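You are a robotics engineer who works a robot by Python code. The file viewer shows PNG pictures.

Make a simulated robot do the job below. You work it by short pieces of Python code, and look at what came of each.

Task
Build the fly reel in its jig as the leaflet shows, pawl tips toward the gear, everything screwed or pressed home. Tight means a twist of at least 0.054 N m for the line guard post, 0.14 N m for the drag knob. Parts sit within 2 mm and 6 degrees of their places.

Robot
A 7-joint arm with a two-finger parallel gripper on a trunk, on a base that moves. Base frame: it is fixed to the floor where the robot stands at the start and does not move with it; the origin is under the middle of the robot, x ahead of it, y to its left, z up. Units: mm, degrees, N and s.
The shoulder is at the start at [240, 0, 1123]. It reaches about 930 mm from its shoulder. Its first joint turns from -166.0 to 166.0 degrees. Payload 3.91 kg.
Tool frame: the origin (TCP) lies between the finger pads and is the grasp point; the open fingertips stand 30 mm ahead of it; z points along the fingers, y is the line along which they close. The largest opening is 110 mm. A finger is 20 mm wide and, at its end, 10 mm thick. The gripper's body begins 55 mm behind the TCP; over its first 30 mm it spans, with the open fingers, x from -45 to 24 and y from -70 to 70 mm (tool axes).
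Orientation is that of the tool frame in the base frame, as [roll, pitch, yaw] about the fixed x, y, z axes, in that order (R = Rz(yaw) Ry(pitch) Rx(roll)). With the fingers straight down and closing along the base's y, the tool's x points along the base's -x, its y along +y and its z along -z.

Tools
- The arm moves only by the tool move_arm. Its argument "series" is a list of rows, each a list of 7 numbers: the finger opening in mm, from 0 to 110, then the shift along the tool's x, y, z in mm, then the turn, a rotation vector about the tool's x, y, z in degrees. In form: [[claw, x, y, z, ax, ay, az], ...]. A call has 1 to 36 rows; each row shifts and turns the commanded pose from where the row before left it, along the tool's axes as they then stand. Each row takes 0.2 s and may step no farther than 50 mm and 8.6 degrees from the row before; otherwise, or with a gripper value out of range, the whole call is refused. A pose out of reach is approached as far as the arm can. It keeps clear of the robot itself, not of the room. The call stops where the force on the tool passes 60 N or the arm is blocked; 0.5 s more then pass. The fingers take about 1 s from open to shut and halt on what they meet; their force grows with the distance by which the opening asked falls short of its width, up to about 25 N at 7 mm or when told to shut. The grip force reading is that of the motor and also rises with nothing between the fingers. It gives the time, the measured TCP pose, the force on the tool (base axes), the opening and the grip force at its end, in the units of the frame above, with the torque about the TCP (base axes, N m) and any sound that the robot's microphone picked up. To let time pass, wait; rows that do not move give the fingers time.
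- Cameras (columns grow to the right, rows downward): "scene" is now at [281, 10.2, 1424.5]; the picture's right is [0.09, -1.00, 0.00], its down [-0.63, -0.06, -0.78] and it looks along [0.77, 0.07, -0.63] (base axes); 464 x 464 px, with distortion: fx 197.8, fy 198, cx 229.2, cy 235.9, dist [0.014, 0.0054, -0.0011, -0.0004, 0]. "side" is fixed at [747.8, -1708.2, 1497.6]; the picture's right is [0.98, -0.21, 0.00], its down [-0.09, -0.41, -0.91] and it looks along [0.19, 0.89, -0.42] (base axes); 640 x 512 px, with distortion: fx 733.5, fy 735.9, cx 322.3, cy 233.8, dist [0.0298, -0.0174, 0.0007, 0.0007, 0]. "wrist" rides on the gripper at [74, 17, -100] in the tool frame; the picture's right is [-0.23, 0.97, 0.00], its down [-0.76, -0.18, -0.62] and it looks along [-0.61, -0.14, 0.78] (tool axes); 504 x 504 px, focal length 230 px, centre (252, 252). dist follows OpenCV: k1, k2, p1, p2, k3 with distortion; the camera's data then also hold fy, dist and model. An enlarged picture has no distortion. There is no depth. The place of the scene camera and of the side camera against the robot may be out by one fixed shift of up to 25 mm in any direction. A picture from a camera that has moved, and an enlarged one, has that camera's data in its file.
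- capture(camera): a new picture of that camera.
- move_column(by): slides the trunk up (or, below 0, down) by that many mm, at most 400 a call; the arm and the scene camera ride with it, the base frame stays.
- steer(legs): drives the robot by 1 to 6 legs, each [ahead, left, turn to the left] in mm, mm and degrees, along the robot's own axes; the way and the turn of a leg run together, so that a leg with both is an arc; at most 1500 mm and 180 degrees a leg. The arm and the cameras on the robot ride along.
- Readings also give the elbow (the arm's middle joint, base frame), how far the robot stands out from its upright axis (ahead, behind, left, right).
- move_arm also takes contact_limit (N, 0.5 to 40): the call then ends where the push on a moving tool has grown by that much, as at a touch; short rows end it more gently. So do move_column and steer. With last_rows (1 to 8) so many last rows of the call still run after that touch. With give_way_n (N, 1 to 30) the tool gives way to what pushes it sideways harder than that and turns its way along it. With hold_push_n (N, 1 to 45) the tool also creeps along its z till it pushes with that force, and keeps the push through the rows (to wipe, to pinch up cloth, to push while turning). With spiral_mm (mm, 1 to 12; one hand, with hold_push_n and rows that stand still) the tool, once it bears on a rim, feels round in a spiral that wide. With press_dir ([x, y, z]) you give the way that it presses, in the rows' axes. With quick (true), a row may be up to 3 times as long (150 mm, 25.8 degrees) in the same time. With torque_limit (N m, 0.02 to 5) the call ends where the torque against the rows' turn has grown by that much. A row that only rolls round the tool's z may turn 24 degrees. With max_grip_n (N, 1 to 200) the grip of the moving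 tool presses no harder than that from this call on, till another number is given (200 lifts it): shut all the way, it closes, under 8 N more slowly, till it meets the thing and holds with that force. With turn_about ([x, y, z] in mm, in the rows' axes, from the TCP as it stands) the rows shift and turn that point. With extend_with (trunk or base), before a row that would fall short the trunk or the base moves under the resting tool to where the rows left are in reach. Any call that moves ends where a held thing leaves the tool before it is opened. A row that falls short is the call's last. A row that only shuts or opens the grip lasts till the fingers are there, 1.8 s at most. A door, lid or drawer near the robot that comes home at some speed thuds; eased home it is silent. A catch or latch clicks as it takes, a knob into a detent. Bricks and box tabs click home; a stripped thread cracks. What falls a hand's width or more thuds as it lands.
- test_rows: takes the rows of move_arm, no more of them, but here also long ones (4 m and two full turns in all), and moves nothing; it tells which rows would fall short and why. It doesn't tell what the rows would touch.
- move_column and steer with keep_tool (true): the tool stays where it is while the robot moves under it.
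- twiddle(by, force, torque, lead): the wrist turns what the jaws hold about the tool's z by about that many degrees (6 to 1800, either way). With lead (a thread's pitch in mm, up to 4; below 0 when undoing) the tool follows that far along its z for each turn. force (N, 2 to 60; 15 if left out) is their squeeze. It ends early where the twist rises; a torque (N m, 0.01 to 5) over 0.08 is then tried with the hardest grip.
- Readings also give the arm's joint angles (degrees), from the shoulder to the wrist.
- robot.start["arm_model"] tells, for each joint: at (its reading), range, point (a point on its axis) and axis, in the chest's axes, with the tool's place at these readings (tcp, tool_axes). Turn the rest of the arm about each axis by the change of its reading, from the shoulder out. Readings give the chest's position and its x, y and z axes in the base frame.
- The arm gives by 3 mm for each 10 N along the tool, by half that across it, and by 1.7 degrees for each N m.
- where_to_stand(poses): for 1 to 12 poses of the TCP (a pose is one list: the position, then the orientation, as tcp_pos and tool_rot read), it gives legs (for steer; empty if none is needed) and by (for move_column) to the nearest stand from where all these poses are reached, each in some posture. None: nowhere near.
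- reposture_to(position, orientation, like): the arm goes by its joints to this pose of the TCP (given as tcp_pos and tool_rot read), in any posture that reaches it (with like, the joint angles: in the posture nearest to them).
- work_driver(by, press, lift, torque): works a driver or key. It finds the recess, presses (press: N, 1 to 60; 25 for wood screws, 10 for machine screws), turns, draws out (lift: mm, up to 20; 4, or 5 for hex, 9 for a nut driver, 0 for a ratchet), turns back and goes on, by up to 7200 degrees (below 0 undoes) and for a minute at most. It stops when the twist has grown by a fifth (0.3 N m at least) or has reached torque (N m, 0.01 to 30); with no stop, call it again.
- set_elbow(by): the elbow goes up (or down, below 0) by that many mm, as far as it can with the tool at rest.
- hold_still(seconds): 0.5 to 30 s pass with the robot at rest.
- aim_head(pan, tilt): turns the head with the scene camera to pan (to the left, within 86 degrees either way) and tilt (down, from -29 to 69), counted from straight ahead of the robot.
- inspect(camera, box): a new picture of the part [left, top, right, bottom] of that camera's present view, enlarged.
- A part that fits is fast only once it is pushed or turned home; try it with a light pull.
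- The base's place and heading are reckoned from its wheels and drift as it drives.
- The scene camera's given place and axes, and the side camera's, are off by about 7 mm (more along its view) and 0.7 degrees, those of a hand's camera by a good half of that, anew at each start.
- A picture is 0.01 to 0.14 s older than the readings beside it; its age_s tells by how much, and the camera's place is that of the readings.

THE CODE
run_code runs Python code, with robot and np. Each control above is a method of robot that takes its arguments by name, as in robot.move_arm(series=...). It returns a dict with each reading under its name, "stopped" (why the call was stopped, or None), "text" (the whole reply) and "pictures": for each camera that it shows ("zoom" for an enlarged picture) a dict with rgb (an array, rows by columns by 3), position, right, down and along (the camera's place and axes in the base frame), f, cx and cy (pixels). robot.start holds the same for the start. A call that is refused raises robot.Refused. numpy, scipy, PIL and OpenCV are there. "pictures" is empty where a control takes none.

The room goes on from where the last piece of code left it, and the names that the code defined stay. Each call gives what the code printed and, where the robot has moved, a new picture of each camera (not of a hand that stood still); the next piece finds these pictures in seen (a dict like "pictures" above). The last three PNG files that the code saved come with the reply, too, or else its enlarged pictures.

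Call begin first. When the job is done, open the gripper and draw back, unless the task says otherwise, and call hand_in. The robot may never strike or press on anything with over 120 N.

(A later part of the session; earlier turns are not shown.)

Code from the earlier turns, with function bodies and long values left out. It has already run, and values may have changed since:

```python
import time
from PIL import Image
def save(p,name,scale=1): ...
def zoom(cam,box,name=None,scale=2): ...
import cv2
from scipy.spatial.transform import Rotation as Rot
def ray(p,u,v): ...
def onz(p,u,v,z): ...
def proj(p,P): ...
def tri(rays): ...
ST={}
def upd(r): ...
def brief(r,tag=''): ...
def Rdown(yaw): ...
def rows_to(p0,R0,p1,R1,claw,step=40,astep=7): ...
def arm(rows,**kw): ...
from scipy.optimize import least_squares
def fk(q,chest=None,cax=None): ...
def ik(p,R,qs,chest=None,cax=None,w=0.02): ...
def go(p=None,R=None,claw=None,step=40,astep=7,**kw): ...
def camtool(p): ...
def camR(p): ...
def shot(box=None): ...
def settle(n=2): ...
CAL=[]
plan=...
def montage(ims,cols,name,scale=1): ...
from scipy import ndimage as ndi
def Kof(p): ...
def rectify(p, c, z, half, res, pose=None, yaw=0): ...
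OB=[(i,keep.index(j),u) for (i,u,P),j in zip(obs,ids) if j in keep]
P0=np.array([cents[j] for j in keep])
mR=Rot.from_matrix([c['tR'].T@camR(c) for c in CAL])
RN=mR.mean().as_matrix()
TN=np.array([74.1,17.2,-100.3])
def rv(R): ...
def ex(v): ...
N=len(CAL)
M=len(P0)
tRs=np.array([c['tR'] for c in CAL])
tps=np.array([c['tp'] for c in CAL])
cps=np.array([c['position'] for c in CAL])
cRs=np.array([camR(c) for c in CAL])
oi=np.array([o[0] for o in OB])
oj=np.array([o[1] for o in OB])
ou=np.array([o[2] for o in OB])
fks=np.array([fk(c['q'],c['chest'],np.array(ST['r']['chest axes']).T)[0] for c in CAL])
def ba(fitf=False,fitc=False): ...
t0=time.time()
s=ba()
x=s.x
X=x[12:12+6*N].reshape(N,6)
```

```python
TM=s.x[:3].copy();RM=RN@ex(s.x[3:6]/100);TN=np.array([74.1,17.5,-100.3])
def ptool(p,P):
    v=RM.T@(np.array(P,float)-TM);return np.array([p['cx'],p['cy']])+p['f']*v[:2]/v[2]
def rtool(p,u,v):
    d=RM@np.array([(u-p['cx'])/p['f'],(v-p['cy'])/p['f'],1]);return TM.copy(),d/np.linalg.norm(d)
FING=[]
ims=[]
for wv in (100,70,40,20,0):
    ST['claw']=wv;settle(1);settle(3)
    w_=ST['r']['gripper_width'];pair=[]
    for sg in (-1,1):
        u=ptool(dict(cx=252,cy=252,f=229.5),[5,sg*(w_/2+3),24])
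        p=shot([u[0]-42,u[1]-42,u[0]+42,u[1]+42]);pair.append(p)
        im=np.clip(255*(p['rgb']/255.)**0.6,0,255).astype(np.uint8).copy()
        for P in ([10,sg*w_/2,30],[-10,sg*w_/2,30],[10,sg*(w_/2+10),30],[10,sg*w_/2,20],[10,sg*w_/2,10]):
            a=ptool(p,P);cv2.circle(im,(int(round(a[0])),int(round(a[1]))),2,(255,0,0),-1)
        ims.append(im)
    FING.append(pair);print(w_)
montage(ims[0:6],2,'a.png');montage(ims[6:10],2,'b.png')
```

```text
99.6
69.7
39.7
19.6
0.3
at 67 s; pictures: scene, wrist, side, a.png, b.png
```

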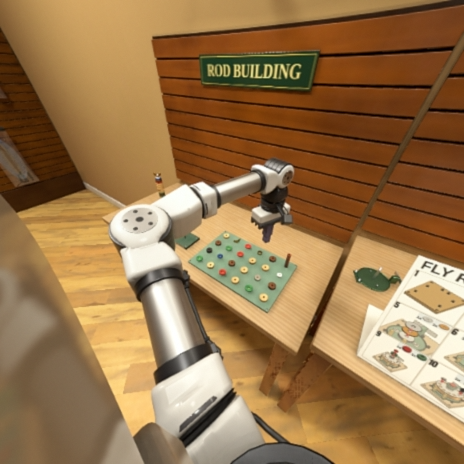

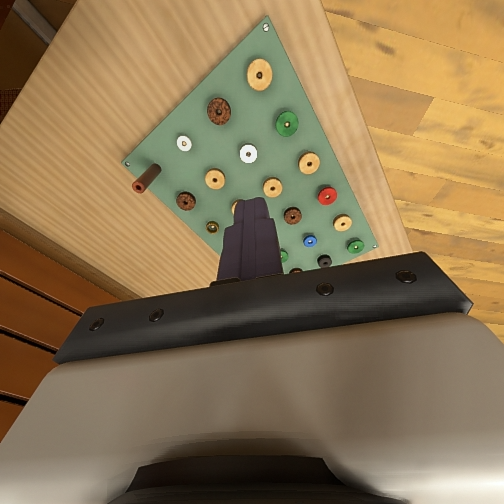

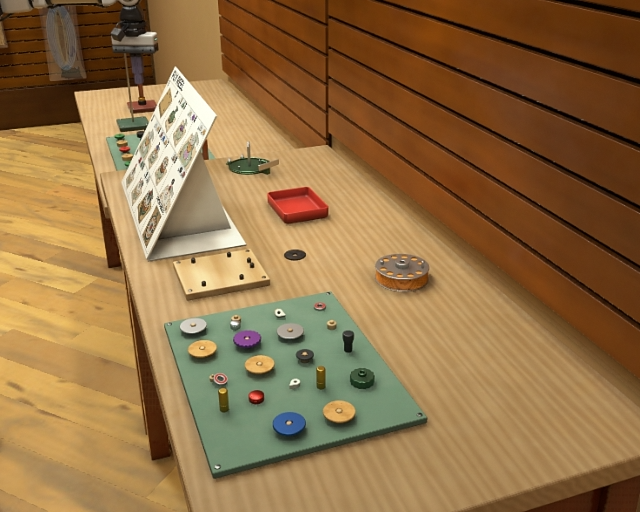

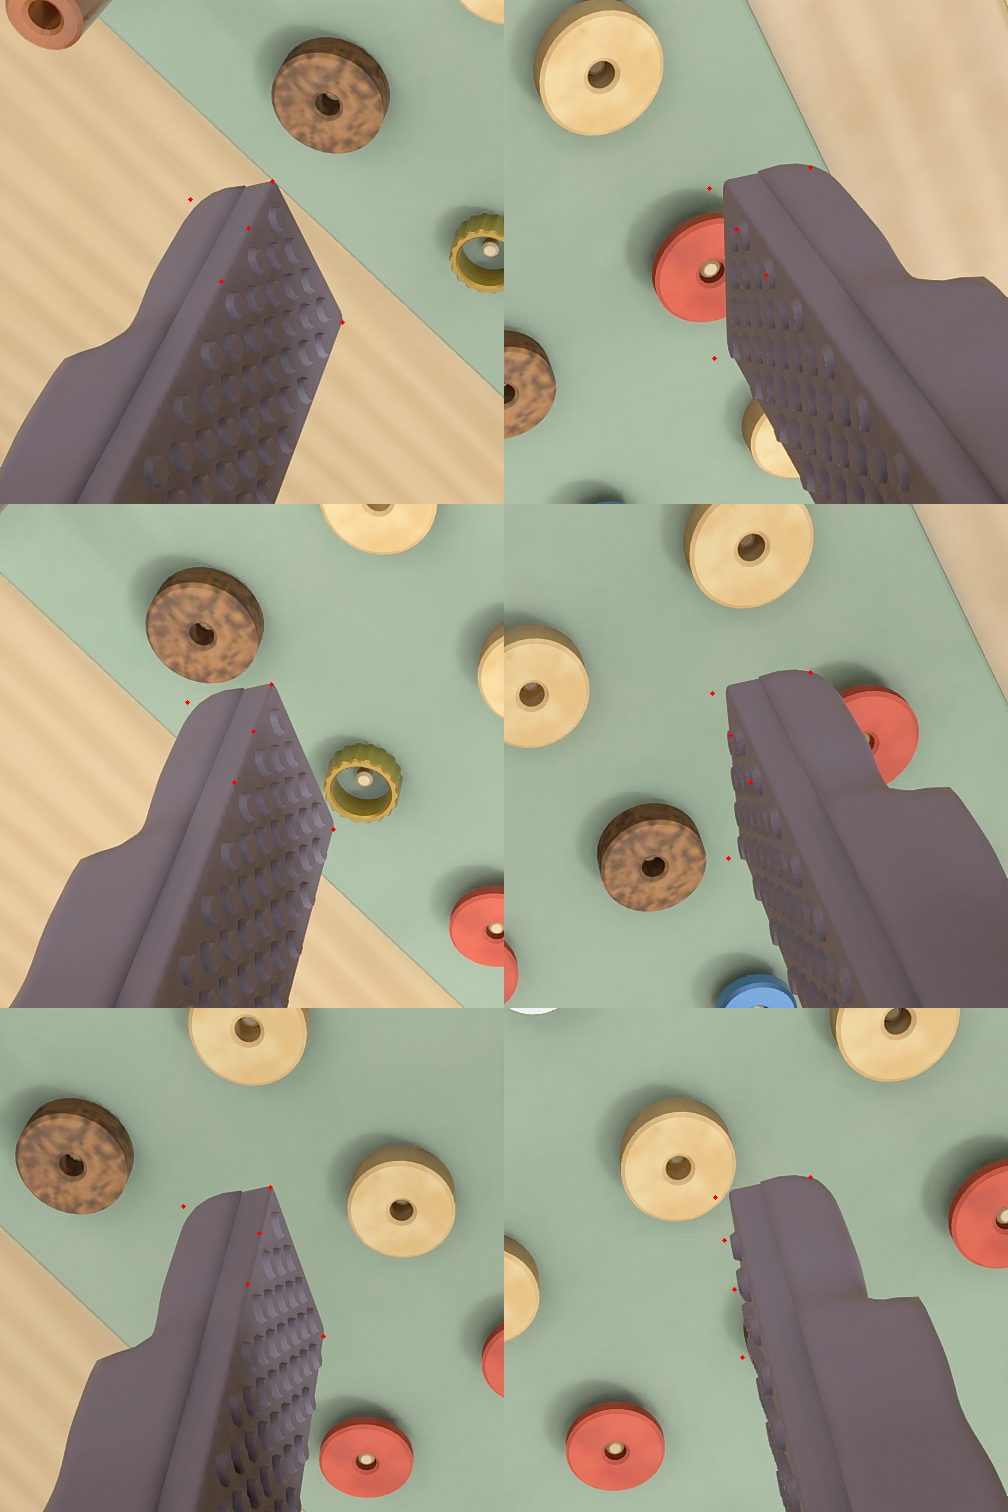

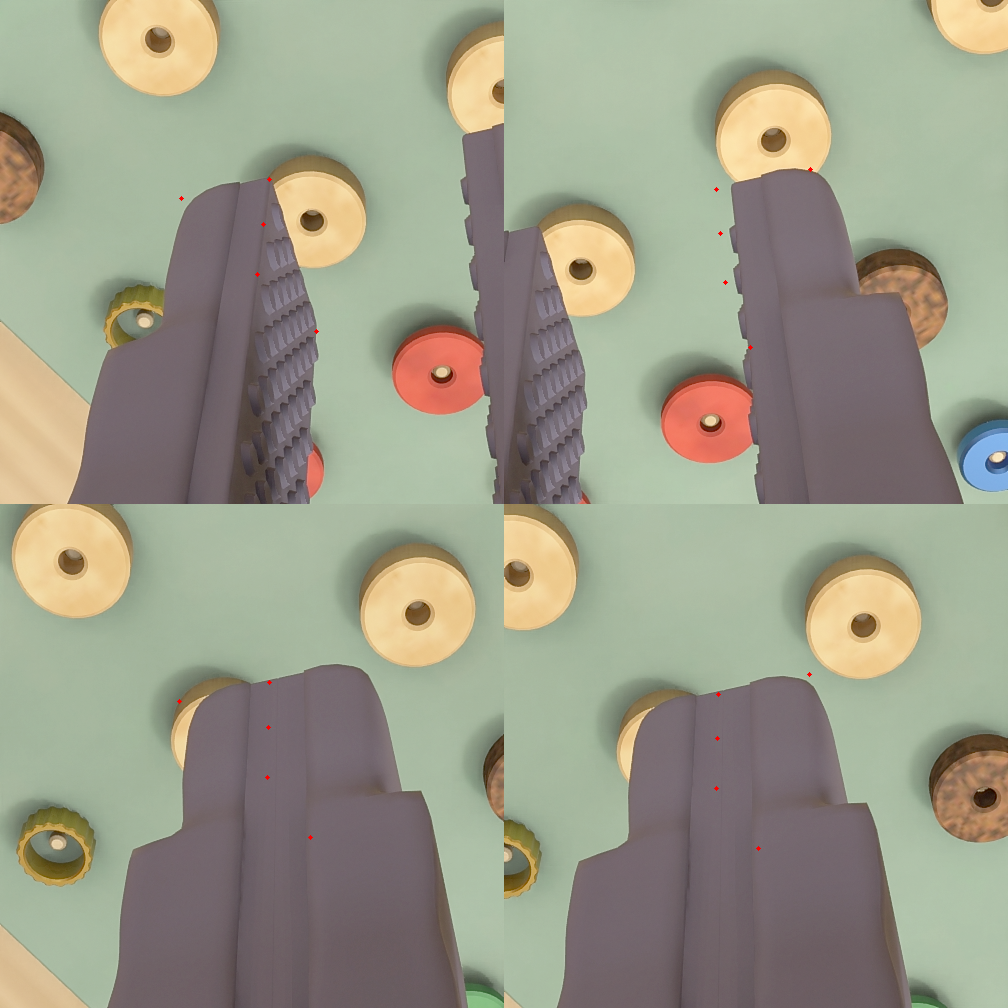

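```python
FO=[(0,0,1,(272.5,181)),(0,0,-1,(343,321)),(0,1,1,(220,182)),(0,1,-1,(225.5,355)),(1,0,1,(272,179)),(1,0,-1,(333,324)),(1,1,1,(223,183)),(2,0,1,(270,178)),(2,0,-1,(323,327)),(2,1,1,(226,184)),(3,0,1,(269,178)),(3,1,1,(227.5,183.5))]
def res3(x,split=False):
    c=CAL[0]
    tm=x[:3];Rm=RN@ex(x[3:6]/100);tn=x[6:9];g,h,zt=x[9:12]
    X=x[12:12+6*N].reshape(N,6);P=x[12+6*N:].reshape(M,3)
    R=tRs@ex(X[:,3:]/100);t=X[:,:3]
    pr=np.stack([(t-tps)/0.8,X[:,3:]/100/np.radians(0.04),(t+R@tn-cps)/0.7,rv((R@RN).transpose(0,2,1)@cRs)/np.radians(0.06)],1)
    Cs=t+R@tm;Rs=R@Rm
    v=np.einsum('nji,nj->ni',Rs[oi],P[oj]-Cs[oi])
    e=(np.array([c['cx'],c['cy']])+c['f']*v[:,:2]/v[:,2:]-ou)/0.1
    fe=[]
    for a,b,sx,u in FO:
        p=FING[a][b];v=Rm.T@(np.array([sx*h,(2*b-1)*(p['w']+g)/2,zt])-tm)
        fe.append((np.array([p['cx'],p['cy']])+p['f']*v[:2]/v[2]-u)/1.5)
    if split: return pr,e,np.array(fe)
    return np.r_[pr.ravel(),(h-10)/0.5,(zt-30)/0.4,e.ravel(),np.ravel(fe)]
x0=s.x.copy();x0[9:12]=[1.5,10,30]
s3=least_squares(res3,x0,method='lm');cov=np.linalg.pinv(s3.jac.T@s3.jac)
print(s3.x[:3],np.degrees(s3.x[3:6]/100),s3.x[6:12],np.sqrt(np.diag(cov))[:12]);pr,e,fe=res3(s3.x,True);print(fe.T*1.5,np.sqrt((pr**2).mean((0,2))),np.sqrt((e**2).mean()))
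TM=s3.x[:3].copy();RM=RN@ex(s3.x[3:6]/100)
```

```text
[  74.387   16.432 -106.201] [-0.363  0.091  0.014] [  74.222   17.319 -100.387    1.753   10.036   29.959] [0.227 0.123 0.544 0.049 0.075 0.091 0.23  0.212 0.249 0.207 0.064 0.372]
[[-0.619 -0.317  0.641 -1.505 -1.037  0.355  0.15  -0.224  0.247 -0.125 -0.142 -0.165]
 [-1.247  0.381  1.064 -1.149 -0.367  0.073  0.606 -0.132  0.287 -0.073 -0.574  0.844]] [0.879 0.966 1.115 0.91 ] 0.7323196683682675
at 67 s; pictures: none, as the robot has not moved
```

```python
def fuse(p):
    Rc=camR(p)@RN.T
    R=Rot.from_matrix([p['tR'],Rc]).mean(weights=[0.7,0.3]).as_matrix()
    t=0.42*p['tp']+0.58*(p['position']-R@TN)
    return t,R
def setpose(p,t,R):
    p['t']=np.array(t,float);p['R']=R;Rc=R@RM
    p['position']=t+R@TM;p['right'],p['down'],p['along']=Rc.T
    return p
def look(box=None):
    p=shot(box);t,R=fuse(p);p['raw']=(t,R);return setpose(p,t,R)
def lookat(P,halfmm):
    t,R=ST['p'],ST['R'];Pt=R.T@(np.array(P,float)-t)
    u=ptool(dict(cx=252,cy=252,f=229.5),Pt);d=(RM.T@(Pt-TM))[2]
    h=max(42,229.5*halfmm/d);u=np.clip(u,h,504-h)
    return look([u[0]-h,u[1]-h,u[0]+h,u[1]+h])
def here():
    p=look();ST['p']=p['t'].copy();ST['R']=p['R'].copy();return p
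def clear_leaf(q=None):
    # distances of arm links to the leaflet's outline
    q=np.array(ST['r']['joint angles']) if q is None else q
    p,R,pts=fk(q);L=[np.array(a,float) for a in LEAF];out=[]
    S=np.array([L[0]+(L[1]-L[0])*a+(L[3]-L[0])*b for a in np.linspace(0,1,40) for b in np.linspace(0,1,30)])
    for a,b in ((pts[1],pts[3]),(pts[3],pts[5]),(pts[5],p-55*R[:,2]),(p+R@[85,20,-115],p+R@[85,20,-114])):
        d=b-a;t=np.clip((S-a)@d/(d@d),0,1);out.append(int(np.linalg.norm(S-a-t[:,None]*d,axis=1).min()))
    return out
LEAF=[(780,-3,1138),(836,-411,1135),(692,-434,873),(636,-26,875)]
ST['claw']=110
r=go([700,300,1090],Rdown(30));brief(r)
r=upd(robot.steer(legs=[[60,110,8.3]]));brief(r);print(r['robot x, y, heading'],r['elbow'])
for yaw in (20,40):
  for P in ([941,39,925],[941,70,1020]):
    q,e=ik(np.array(P,float),Rdown(yaw),np.array(r['joint angles']));print(q,e,clear_leaf(q))
robot.aim_head(pan=-10,tilt=42)
```

```text
t 68.6 p [700.9, 300.0, 1091.2] rot [-180.0, -0.1, -150.4] F [-0.6, 0.4, 0.5] T [-0.03, -0.03, 0.0] w 109.5 g 0.1 stop None ["joints allow a turn about the tool's z of: [30.0, -160.0]"]
 t 70.4 p [704.7, 505.6, 1091.0] rot [-179.9, 0.0, -142.2] F [-0.4, 0.1, 0.1] T [0.0, 0.01, -0.02] w 109.5 g 0.1 stop None []
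[51.4, 110.7, 8.1] [346.9, 490.6, 1245.3]
[-12.479  89.823  94.432  59.579  87.932  86.093 120.986] 0.011614715913093841 [276, 123, 166, 117]
[-15.642  97.62   91.347  60.083  82.749  92.635 123.506] 0.011945090353000723 [305, 166, 176, 97]
[-12.475  89.904  94.573  59.579  87.79   86.013 100.991] 0.010935435038796341 [276, 123, 166, 119]
[-15.636  97.905  91.841  60.083  82.257  92.353 103.545] 0.011044579190418713 [305, 166, 176, 89]
at 72 s; pictures: scene, wrist, side
```

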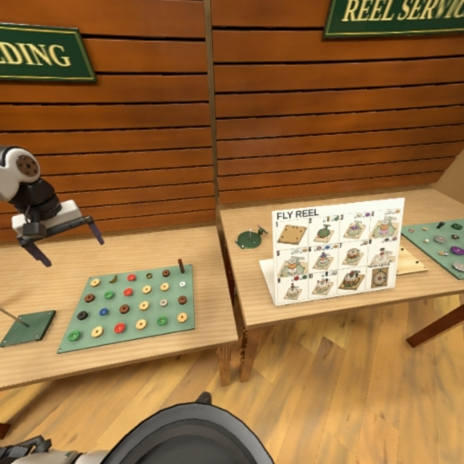

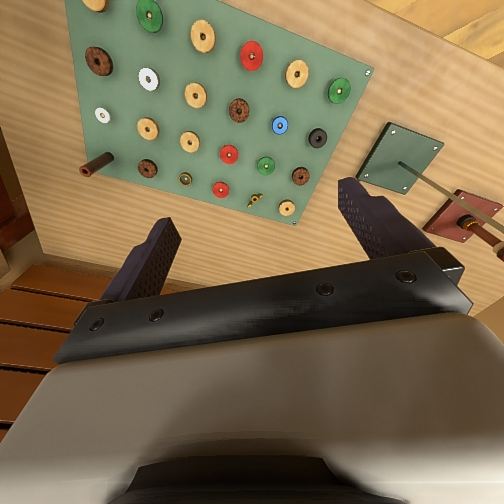

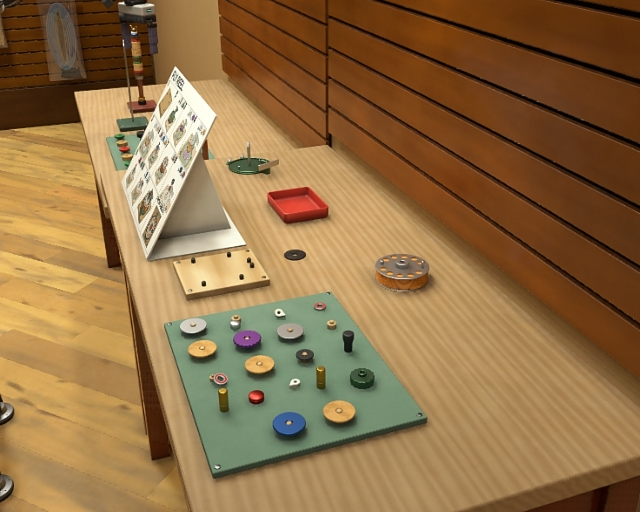

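```python
here()
r=go([920,170,1060],Rdown(0),step=30);brief(r);print(clear_leaf(),r['joint angles'])
r=go([955,70,1020],Rdown(0),step=20);settle();brief(ST['r']);print(clear_leaf(),r['joint angles'])
F1=lookat([941,39,890],85);save(F1,'a.png',2)
zoom('side',[150,40,330,200],'b.png',1.5)
```

```text
t 75.2 p [923.3, 171.9, 1056.0] rot [179.6, -0.1, -179.9] F [0.4, -0.1, 0.3] T [-0.04, 0.0, 0.01] w 109.5 g 0.1 stop None ["joints allow a turn about the tool's z of: [20.0, -330.0]"]
[383, 246, 225, 204] [-27.9, 100.8, 89.5, 66.2, 80.6, 95.0, 149.2]
 t 77.3 p [952.0, 69.2, 1023.5] rot [-179.8, 0.1, -179.9] F [0.0, 0.1, 0.7] T [0.0, 0.03, 0.02] w 109.5 g 0.0 stop None ['mean force: [0.23, -0.06, 0.14]', "joints allow a turn about the tool's z of: [20.0, -320.0]"]
[292, 167, 186, 126] [-13.3, 97.8, 91.9, 55.4, 82.3, 92.8, 145.7]
at 77 s; pictures: scene, wrist, side, a.png, b.png
```

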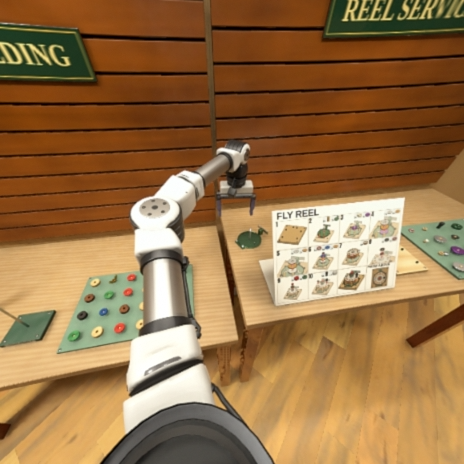

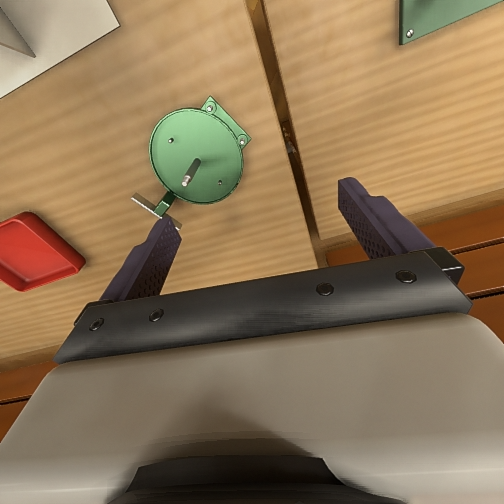

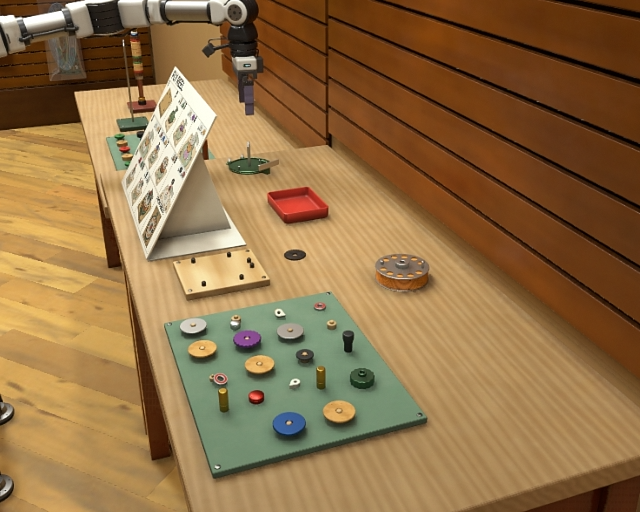

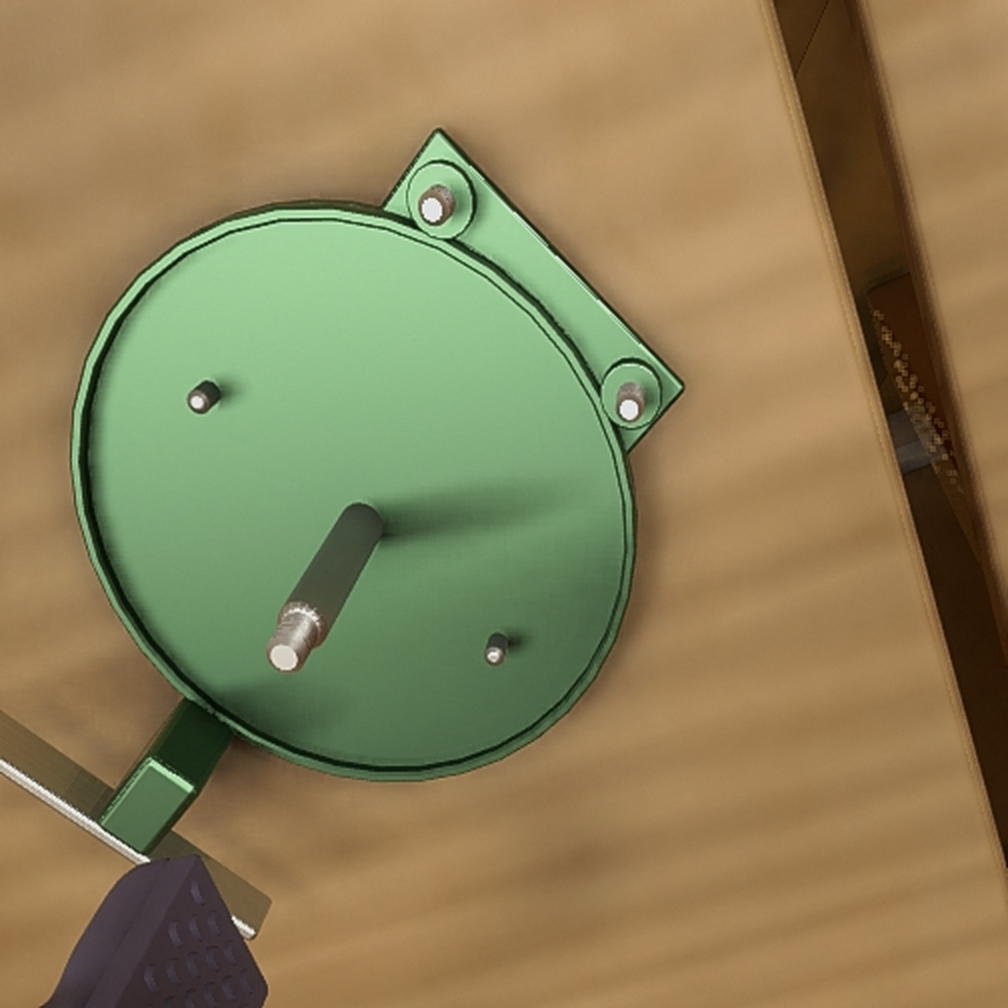

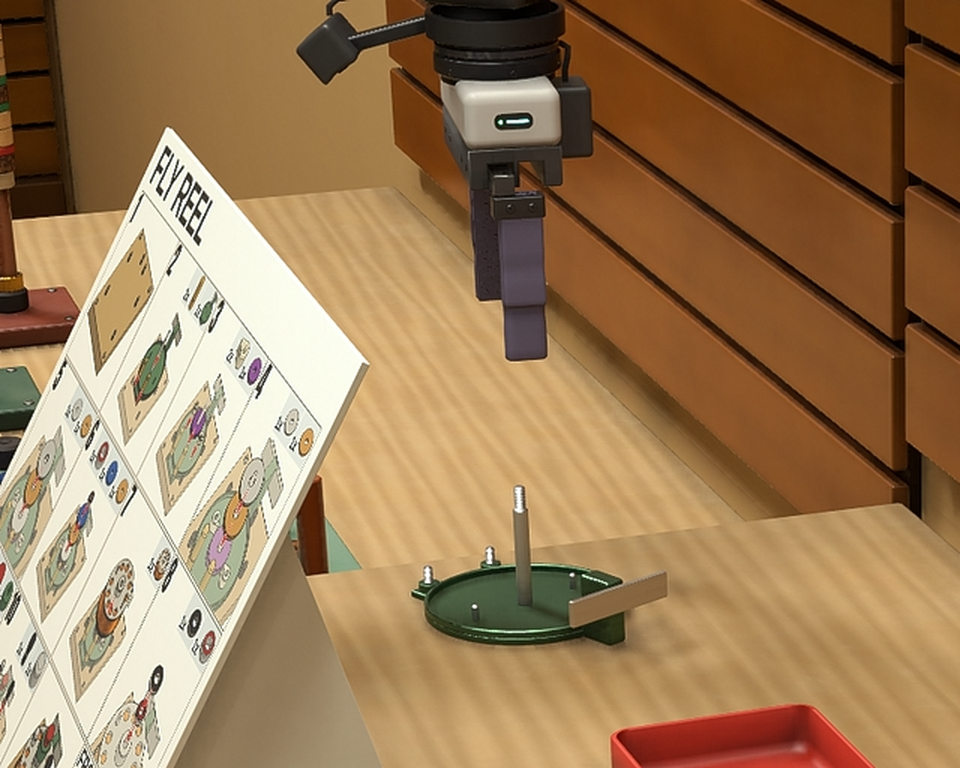

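```python
def go(p=None,R=None,claw=None,step=30,astep=7,hold=3,**kw):
    p=ST['p'] if p is None else np.array(p,float); R=ST['R'] if R is None else R
    if claw is not None: ST['claw']=claw
    rows=rows_to(ST['p'],ST['R'],p,R,ST['claw'],step,astep)+[[ST['claw'],0,0,0,0,0,0]]*hold
    while rows:
        r=arm(rows[:36],**kw);rows=rows[36:]
        if r['stopped']: print('STOPPED',r['stopped']);break
    here()
    return r
here()
go([1000,35,985],Rdown(0),step=20);F2=lookat([935,45,885],75);print(F2['t'],clear_leaf())
go([950,100,985],Rdown(-8),step=20);F3=lookat([935,45,885],75);print(F3['t'],clear_leaf())
go([965,10,985],Rdown(0),step=20);F4=lookat([935,45,885],75);print(F4['t'],clear_leaf())
save(F2,'a.png',2);save(F3,'b.png',2);save(F4,'c.png',2)
```

```text
[998.856  35.217 985.076] [186, 103, 223, 152]
[949.935 100.509 984.926] [312, 177, 199, 166]
[966.124   6.819 985.472] [227, 110, 187, 113]
at 83 s; pictures: scene, wrist, side, a.png, b.png, c.png
```

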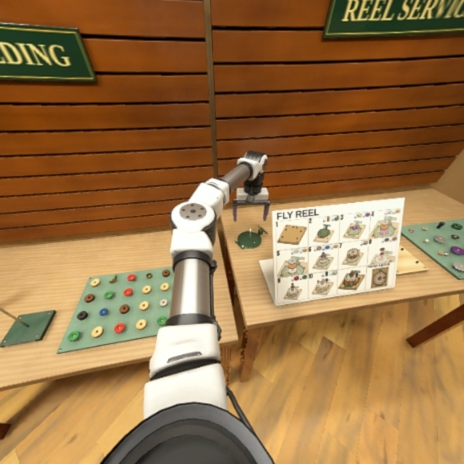

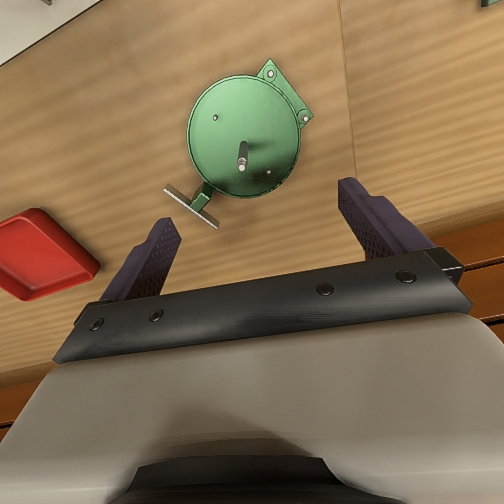

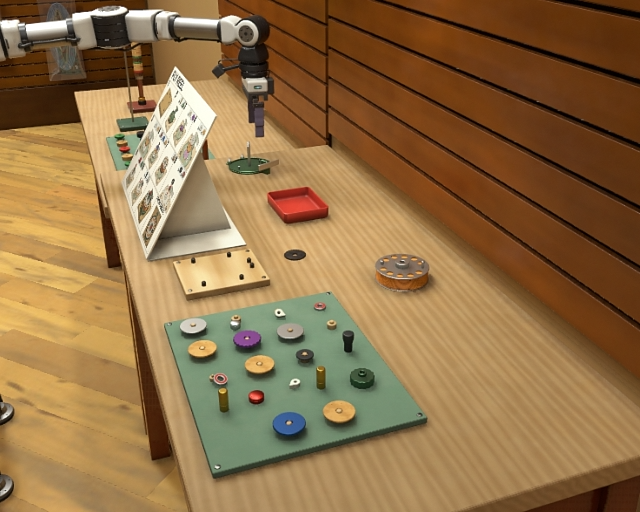

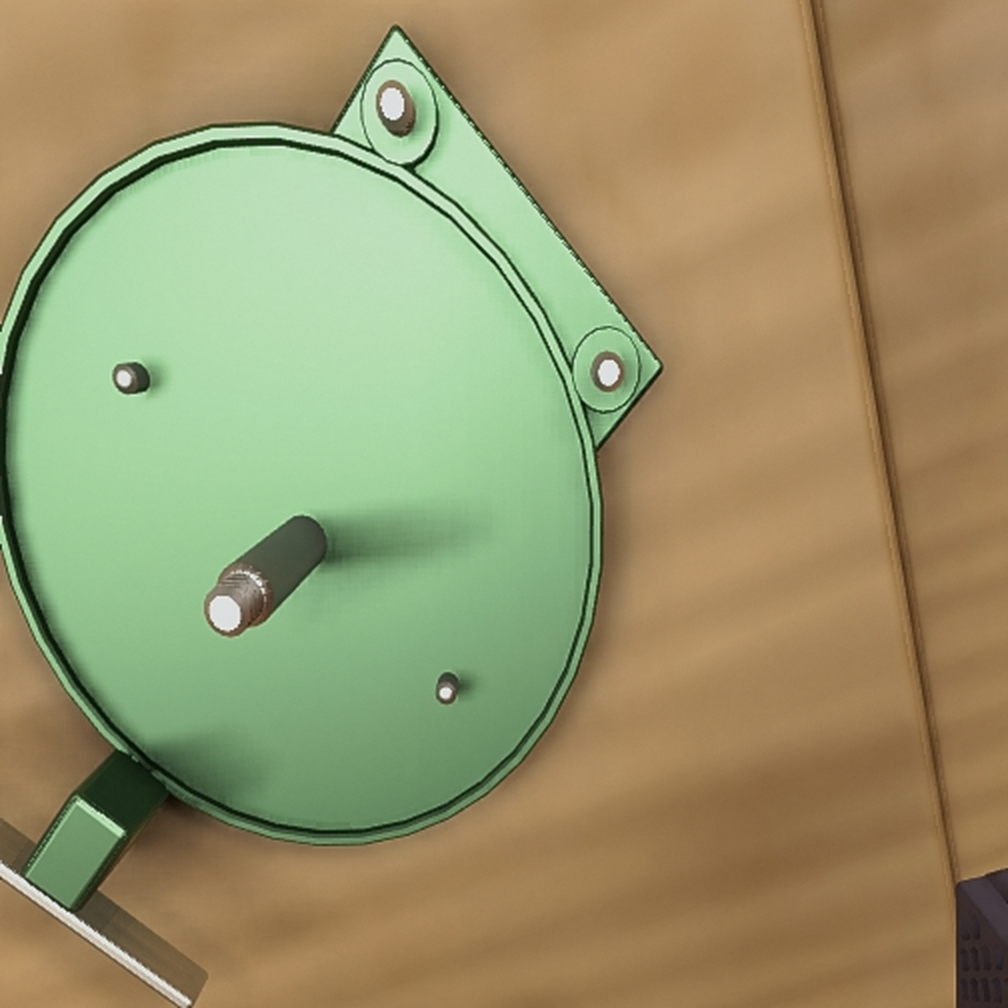

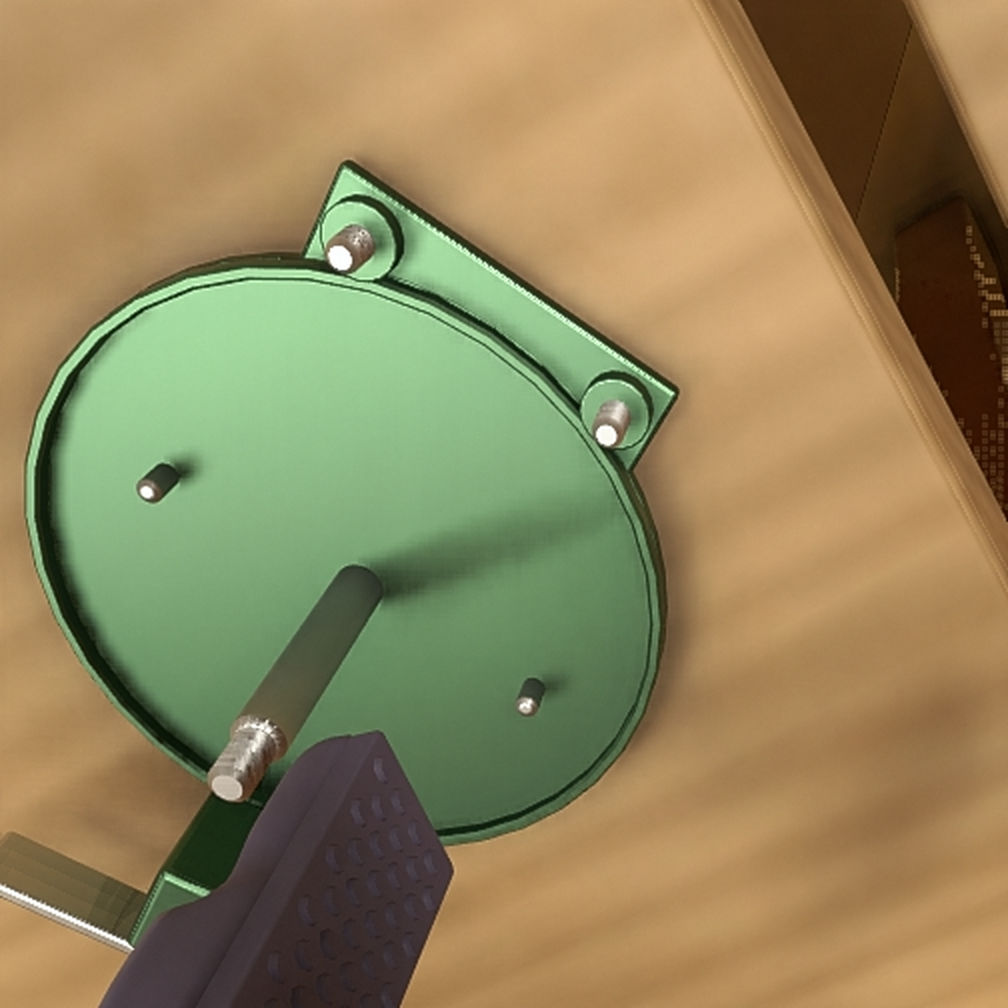

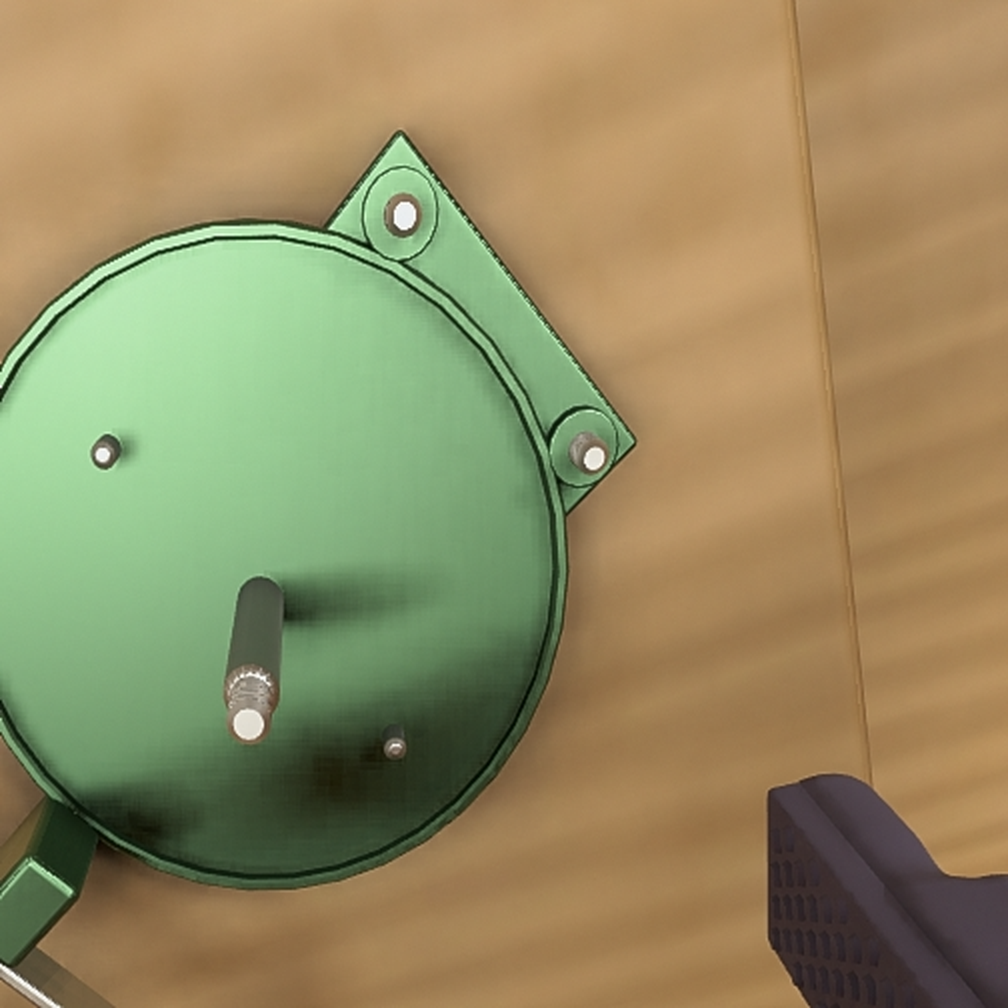

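```python
for p in CAL+[a for b in FING for a in b]+[F1,F2,F3,F4]: p['cx']-=0.5;p['cy']-=0.5
FO=[(a,b,c,(u[0]-0.5,u[1]-0.5)) for a,b,c,u in FO]
s3=least_squares(res3,s3.x,method='lm');TM=s3.x[:3].copy();RM=RN@ex(s3.x[3:6]/100);print(TM,np.degrees(s3.x[3:6]/100))
def shot(box=None):
    p=(robot.capture(camera='wrist')['pictures']['wrist'] if box is None else robot.inspect(camera='wrist',box=[float(b) for b in box])['pictures']['zoom'])
    p=dict(p); p['tp']=ST['p_'].copy();p['tR']=ST['R_'].copy();p['q']=np.array(ST['r']['joint angles']);p['w']=ST['r']['gripper_width']
    p['cx']-=0.5;p['cy']-=0.5
    return p
def upd(r):
    ST['r']=r; ST['p']=np.array(r['tcp_pos'],float); ST['R']=Rot.from_euler('xyz',r['tool_rot'],degrees=True).as_matrix();ST['p_']=ST['p'].copy();ST['R_']=ST['R'].copy()
    return r
upd(ST['r']);here()
for p in (F1,F2,F3,F4): setpose(p,*p['raw'])
def D(u,s=2): return np.array(u,float)/s-0.5
def bundle(views,obs,sig=0.4,fixed={},sp=0.55,sr=0.04,verbose=True):
    names=[n for n in obs if n not in fixed];n=len(views)
    P0=[tri([ray(views[i],*u) for i,u in obs[k].items()])[0] for k in names]
    def res(x):
        X=x[:6*n].reshape(n,6);P=dict(zip(names,x[6*n:].reshape(-1,3)));P.update(fixed);out=[X[:,:3].ravel()/sp,X[:,3:].ravel()/sr]
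        Rs=[v['raw'][1]@ex(np.radians(X[i,3:])) for i,v in enumerate(views)]
        for k in obs:
            for i,u in obs[k].items():
                v=views[i];c=RM.T@(Rs[i].T@(P[k]-v['raw'][0]-X[i,:3])-TM)
                out.append((np.array([v['cx'],v['cy']])+v['f']*c[:2]/c[2]-u)/sig)
        return np.concatenate(out)
    s=least_squares(res,np.r_[np.zeros(6*n),np.ravel(P0)],method='lm')
    X=s.x[:6*n].reshape(n,6)
    for i,v in enumerate(views): setpose(v,v['raw'][0]+X[i,:3],v['raw'][1]@ex(np.radians(X[i,3:])))
    e=s.fun[6*n:]*sig
    if verbose: print('rms px',np.sqrt((e**2).mean()),'max',np.abs(e).max(),'pose corr',X[:,:3].round(1).tolist())
    return dict(zip(names,s.x[6*n:].reshape(-1,3)))
ob=dict(shaft=[(284,656),(224,613),(227,787),(248,724)],studR=[(432,209),(392,103),(340,257),(405,216)],studL=[(629,409),(608,372),(607,435),(594,458)],
 pinR=[(197,402),(124,378),(147,492),(103,454)],pinL=[(494,656),(445,692),(526,705),(395,747)],cR=[(438,129),(395,26),(346,161),(400,131)],cL=[(684,387),(662,368),(678,390),(636,441)])
FP=bundle([F1,F2,F3,F4],{k:{i:D(u) for i,u in enumerate(v)} for k,v in ob.items()})
for k,v in FP.items(): print(k,v)
d=FP['studL']-FP['studR'];fyaw=np.degrees(np.arctan2(d[1],d[0]))-90;print('yaw',fyaw,np.linalg.norm(d))
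d=FP['pinL']-FP['pinR'];print(np.degrees(np.arctan2(d[1],d[0]))-90,np.linalg.norm(d))
def Rz(a): return Rot.from_euler('z',a,degrees=True).as_matrix()
for k,v in FP.items(): print(k,Rz(-fyaw)@(v-FP['shaft']))
```

```text
[  74.185   16.56  -106.313] [-0.283  0.024  0.028]
rms px 0.22608237832644726 max 0.6286032926944927 pose corr [[-0.7, -0.5, -0.1], [1.1, -0.6, 0.1], [-0.2, 0.0, 0.2], [-0.2, 1.1, -0.2]]
shaft [944.531   4.874 924.991]
studR [897.836  37.907 874.454]
studL [933.438  60.976 874.282]
pinR [916.45  -13.118 869.003]
pinL [972.423  23.052 867.987]
cR [888.624  39.863 859.234]
cL [935.39   70.285 858.938]
yaw -57.05762780805149 42.42300669645429
-57.12899918357172 66.65093529243902
shaft [0. 0. 0.]
studR [-53.114 -21.224 -50.537]
studL [-53.114  21.198 -50.709]
pinR [ -0.171 -33.35  -55.988]
pinL [ -0.088  33.293 -57.003]
cR [-59.765 -27.892 -65.757]
cL [-59.864  27.899 -66.052]
at 83 s; pictures: none, as the robot has not moved
```

```python
def edgefit(p,c,z,r0,dr=2.0,sign=0,ang=(0,360),chan=None,n=120,fixr=False,pose=None,res=0.05,blur=2,tol=0.25):
    # fit a horizontal circle at height z to the strongest radial edge
    C,Rc=(p['position'],camR(p)) if pose is None else pose
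    img=p['rgb'].astype(np.float32)
    img=img if chan is None else chan(img)[...,None]
    c=np.array(c[:2],float);r=r0
    th=np.radians(np.linspace(ang[0],ang[1],n,endpoint=False)) if np.ndim(ang[0])==0 else np.radians(np.concatenate([np.linspace(a,b,n//len(ang)) for a,b in ang]))
    for it,d in enumerate((dr,min(dr,0.8))):
        rr=np.arange(r-d,r+d,res)
        P=np.stack([c[0]+np.cos(th)[:,None]*rr,c[1]+np.sin(th)[:,None]*rr,np.full((len(th),len(rr)),z)],-1)
        v=(P-C)@Rc;u=(p['cx']+p['f']*v[...,0]/v[...,2]).astype(np.float32);w=(p['cy']+p['f']*v[...,1]/v[...,2]).astype(np.float32)
        S=cv2.remap(img,u,w,cv2.INTER_CUBIC,borderMode=cv2.BORDER_REPLICATE).reshape(len(th),len(rr),-1)
        G=ndi.gaussian_filter1d(S,blur,axis=1,order=1,mode='nearest')
        g=np.linalg.norm(G,axis=2) if sign==0 else sign*G.mean(2)
        k=g.argmax(1);ok=(k>0)&(k<len(rr)-1)
        pts=np.c_[c[0]+np.cos(th)*rr[k],c[1]+np.sin(th)*rr[k]][ok]
        best=None;rng=np.random.default_rng(0)
        def fit(pp,x0):
            f=(lambda x:np.hypot(*(pp-x[:2]).T)-r0) if fixr else (lambda x:np.hypot(*(pp-x[:2]).T)-x[2])
            return least_squares(f,x0,loss='cauchy',f_scale=0.08).x
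        for _ in range(300):
            a=pts[rng.choice(len(pts),3,replace=False)]
            try: s_=np.linalg.solve(np.c_[2*a,np.ones(3)],(a**2).sum(1))
            except: continue
            rad=np.sqrt(s_[2]+s_[0]**2+s_[1]**2)
            if abs(rad-r0)>(0.3 if fixr else dr): continue
            e=np.abs(np.hypot(*(pts-s_[:2]).T)-rad);sc=np.maximum(0,1-(e/tol)**2).sum()
            if best is None or sc>best[0]: best=(sc,np.r_[s_[:2],rad],e<tol)
        if best is None: return np.r_[c,r],0
        x=fit(pts[best[2]],best[1]);c=x[:2];r=r0 if fixr else x[2]
    return np.r_[c,r],best[2].sum()/len(th)
def circ(im,p,c,z,r,col=(255,0,0),s=1,dots=36):
    for a in np.linspace(0,2*np.pi,dots,endpoint=False):
        u=(proj(p,[c[0]+r*np.cos(a),c[1]+r*np.sin(a),z])+0.5)*s-0.5
        if np.all(np.abs(u)<5000): cv2.circle(im,(int(round(u[0]*16)),int(round(u[1]*16))),20,col,-1,cv2.LINE_AA,4)
def big(p,s=2,gam=1.0):
    im=cv2.resize(p['rgb'],None,fx=s,fy=s,interpolation=cv2.INTER_CUBIC)
    return np.clip(255*(im/255.)**gam,0,255).astype(np.uint8).copy()
def topview(p,c,z,half,yaw=0,n=900,grid=10,gam=1.0):
    res=2*half/n
    im,H,Wm=rectify(p,c,z,half,res,yaw=yaw);im=np.clip(255*(im/255.)**gam,0,255).astype(np.uint8).copy();m=im.shape[0]
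    if grid:
        for a in np.arange(-int(half/grid),int(half/grid)+1):
            for b in np.arange(-int(half/grid),int(half/grid)+1):
                cv2.circle(im,(int(round(((m-1)/2+a*grid/res)*16)),int(round(((m-1)/2+b*grid/res)*16))),40 if a==b==0 else 20,(255,0,0) if a==0 or b==0 else (0,0,255),-1,cv2.LINE_AA,4)
    return im
sh=FP['shaft']
for z in (860,863,866):
    print(z,[edgefit(p,sh,z,47.5,2.5,sign=1,chan=lambda im:(im[...,0]-im[...,1])/(im[...,0]+im[...,1]+20)*100) for p in (F1,F2,F3,F4)])
Image.fromarray(topview(F2,sh,863,80,fyaw,1000)).save('a.png')
Image.fromarray(topview(F1,sh,863,80,fyaw,1000)).save('b.png')
zs=zoom('side',[215,130,295,194],'c.png',1.6)
```

```text
860 [(array([944.896,   4.59 ,  50.043]), np.float64(0.6333333333333333)), (array([944.72 ,   4.694,  50.097]), np.float64(0.8)), (array([943.918,   4.049,  49.021]), np.float64(0.5416666666666666)), (array([944.867,   4.748,  50.064]), np.float64(0.55))]
863 [(array([944.163,   5.413,  49.506]), np.float64(0.7416666666666667)), (array([944.461,   5.293,  49.459]), np.float64(0.775)), (array([944.231,   5.664,  49.366]), np.float64(0.5916666666666667)), (array([944.13 ,   5.013,  49.432]), np.float64(0.5916666666666667))]
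866 [(array([944.356,   5.252,  49.591]), np.float64(0.8083333333333333)), (array([944.482,   5.652,  49.794]), np.float64(0.775)), (array([944.294,   5.496,  49.52 ]), np.float64(0.7833333333333333)), (array([943.956,   5.082,  49.898]), np.float64(0.7166666666666667))]
at 83 s; pictures: a.png, b.png, c.png
```

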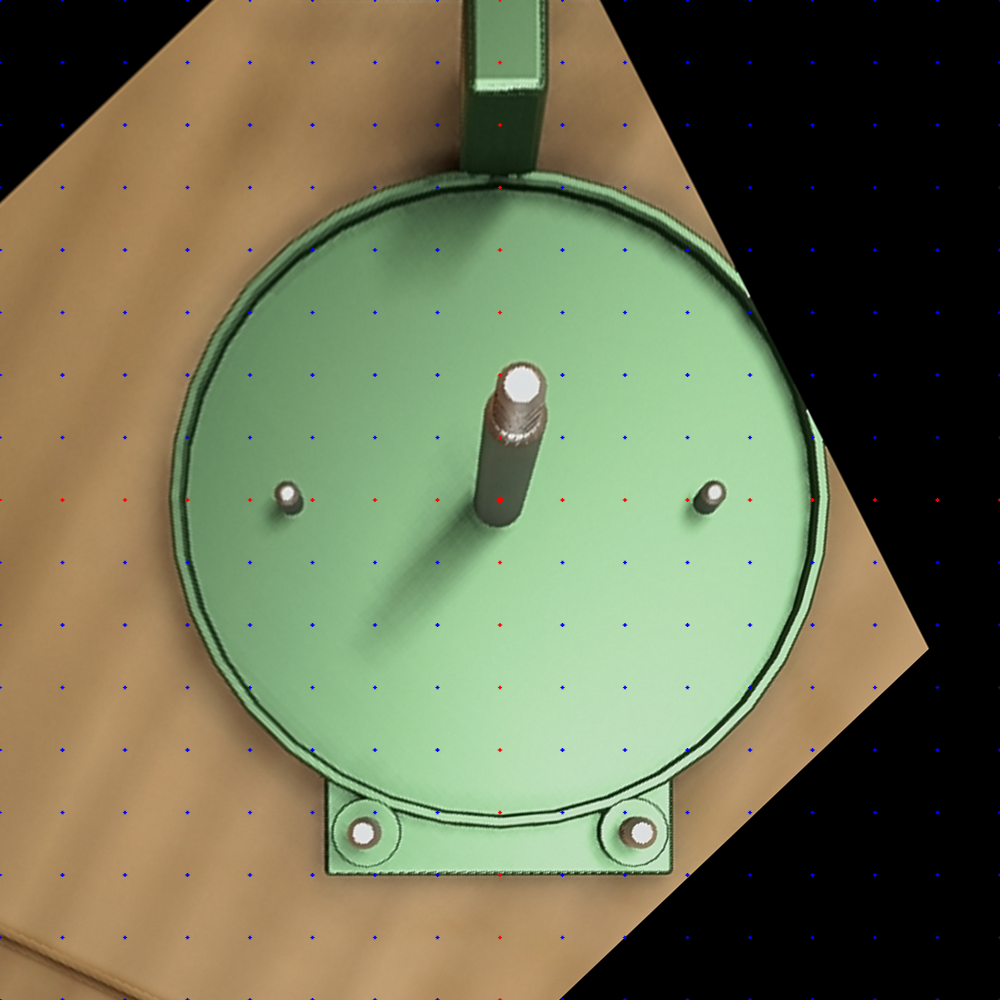

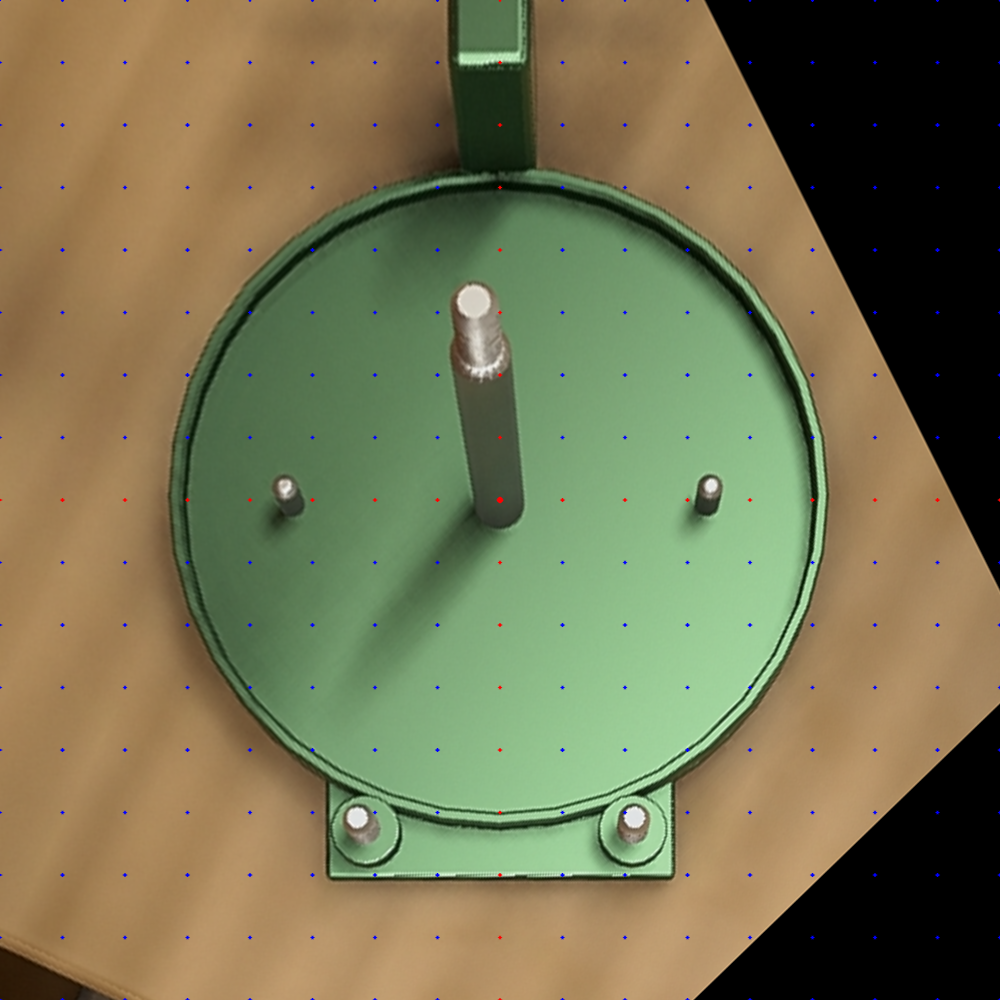

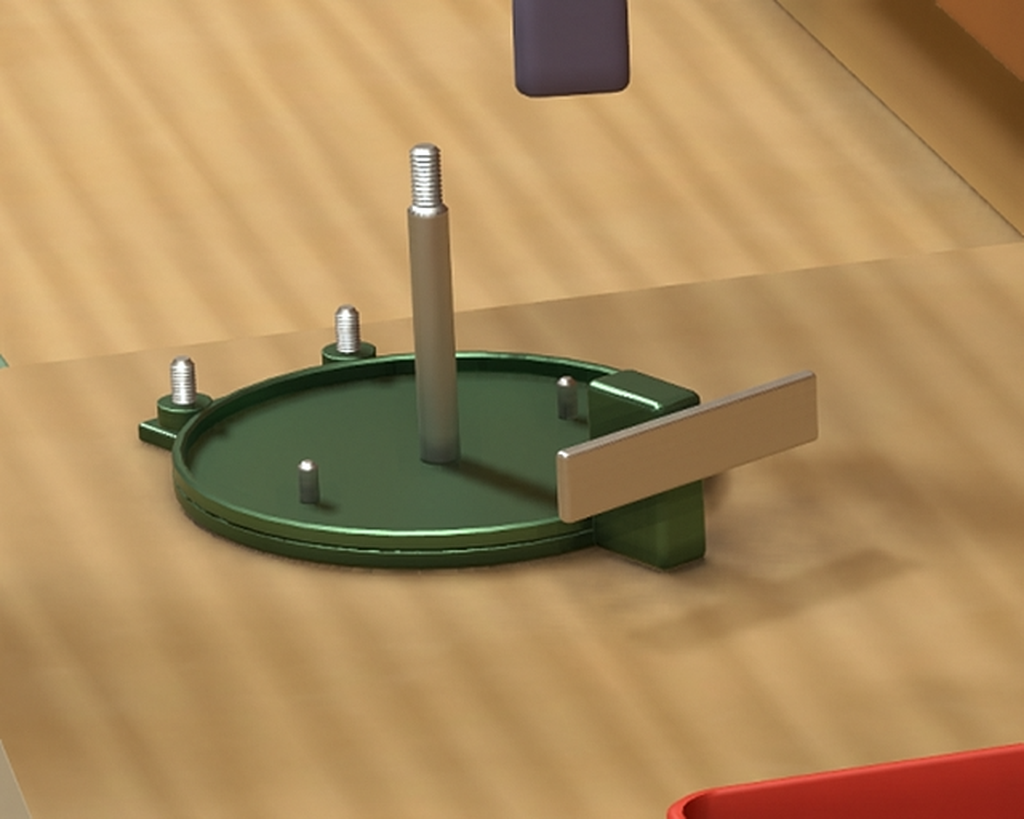

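```python
LEAF=[np.array(a)+[3,-20,-16] for a in LEAF]
FM={k:Rz(-fyaw)@(v-FP['shaft'])+[0,0,70] for k,v in FP.items()}
here()
go([sh[0],sh[1],975],Rdown(15),claw=36,step=15);print(ST['p'],clear_leaf())
r=go([sh[0],sh[1],910],Rdown(15),step=8,contact_limit=5);brief(r);print(ST['p'],clear_leaf())
p=lookat(sh-[0,0,50],70);im=big(p)
for k,v in FP.items(): circ(im,p,v,v[2],1.5,s=2,dots=8)
Image.fromarray(im).save('a.png')
zs=zoom('side',[200,90,300,190],'c.png',1.6)
```

```text
[943.208   7.27  975.207] [279, 129, 163, 85]
 t 87.3 p [945.2, 5.0, 909.2] rot [-179.7, 0.1, -165.1] F [0.0, -0.1, 0.3] T [0.03, 0.02, -0.03] w 35.3 g 0.0 stop None ['mean force: [-0.19, -0.15, -0.36]', "joints allow a turn about the tool's z of: [40.0, -300.0]"]
[944.604   3.52  909.471] [266, 113, 164, 116]
at 87 s; pictures: scene, wrist, side, a.png, c.png
```

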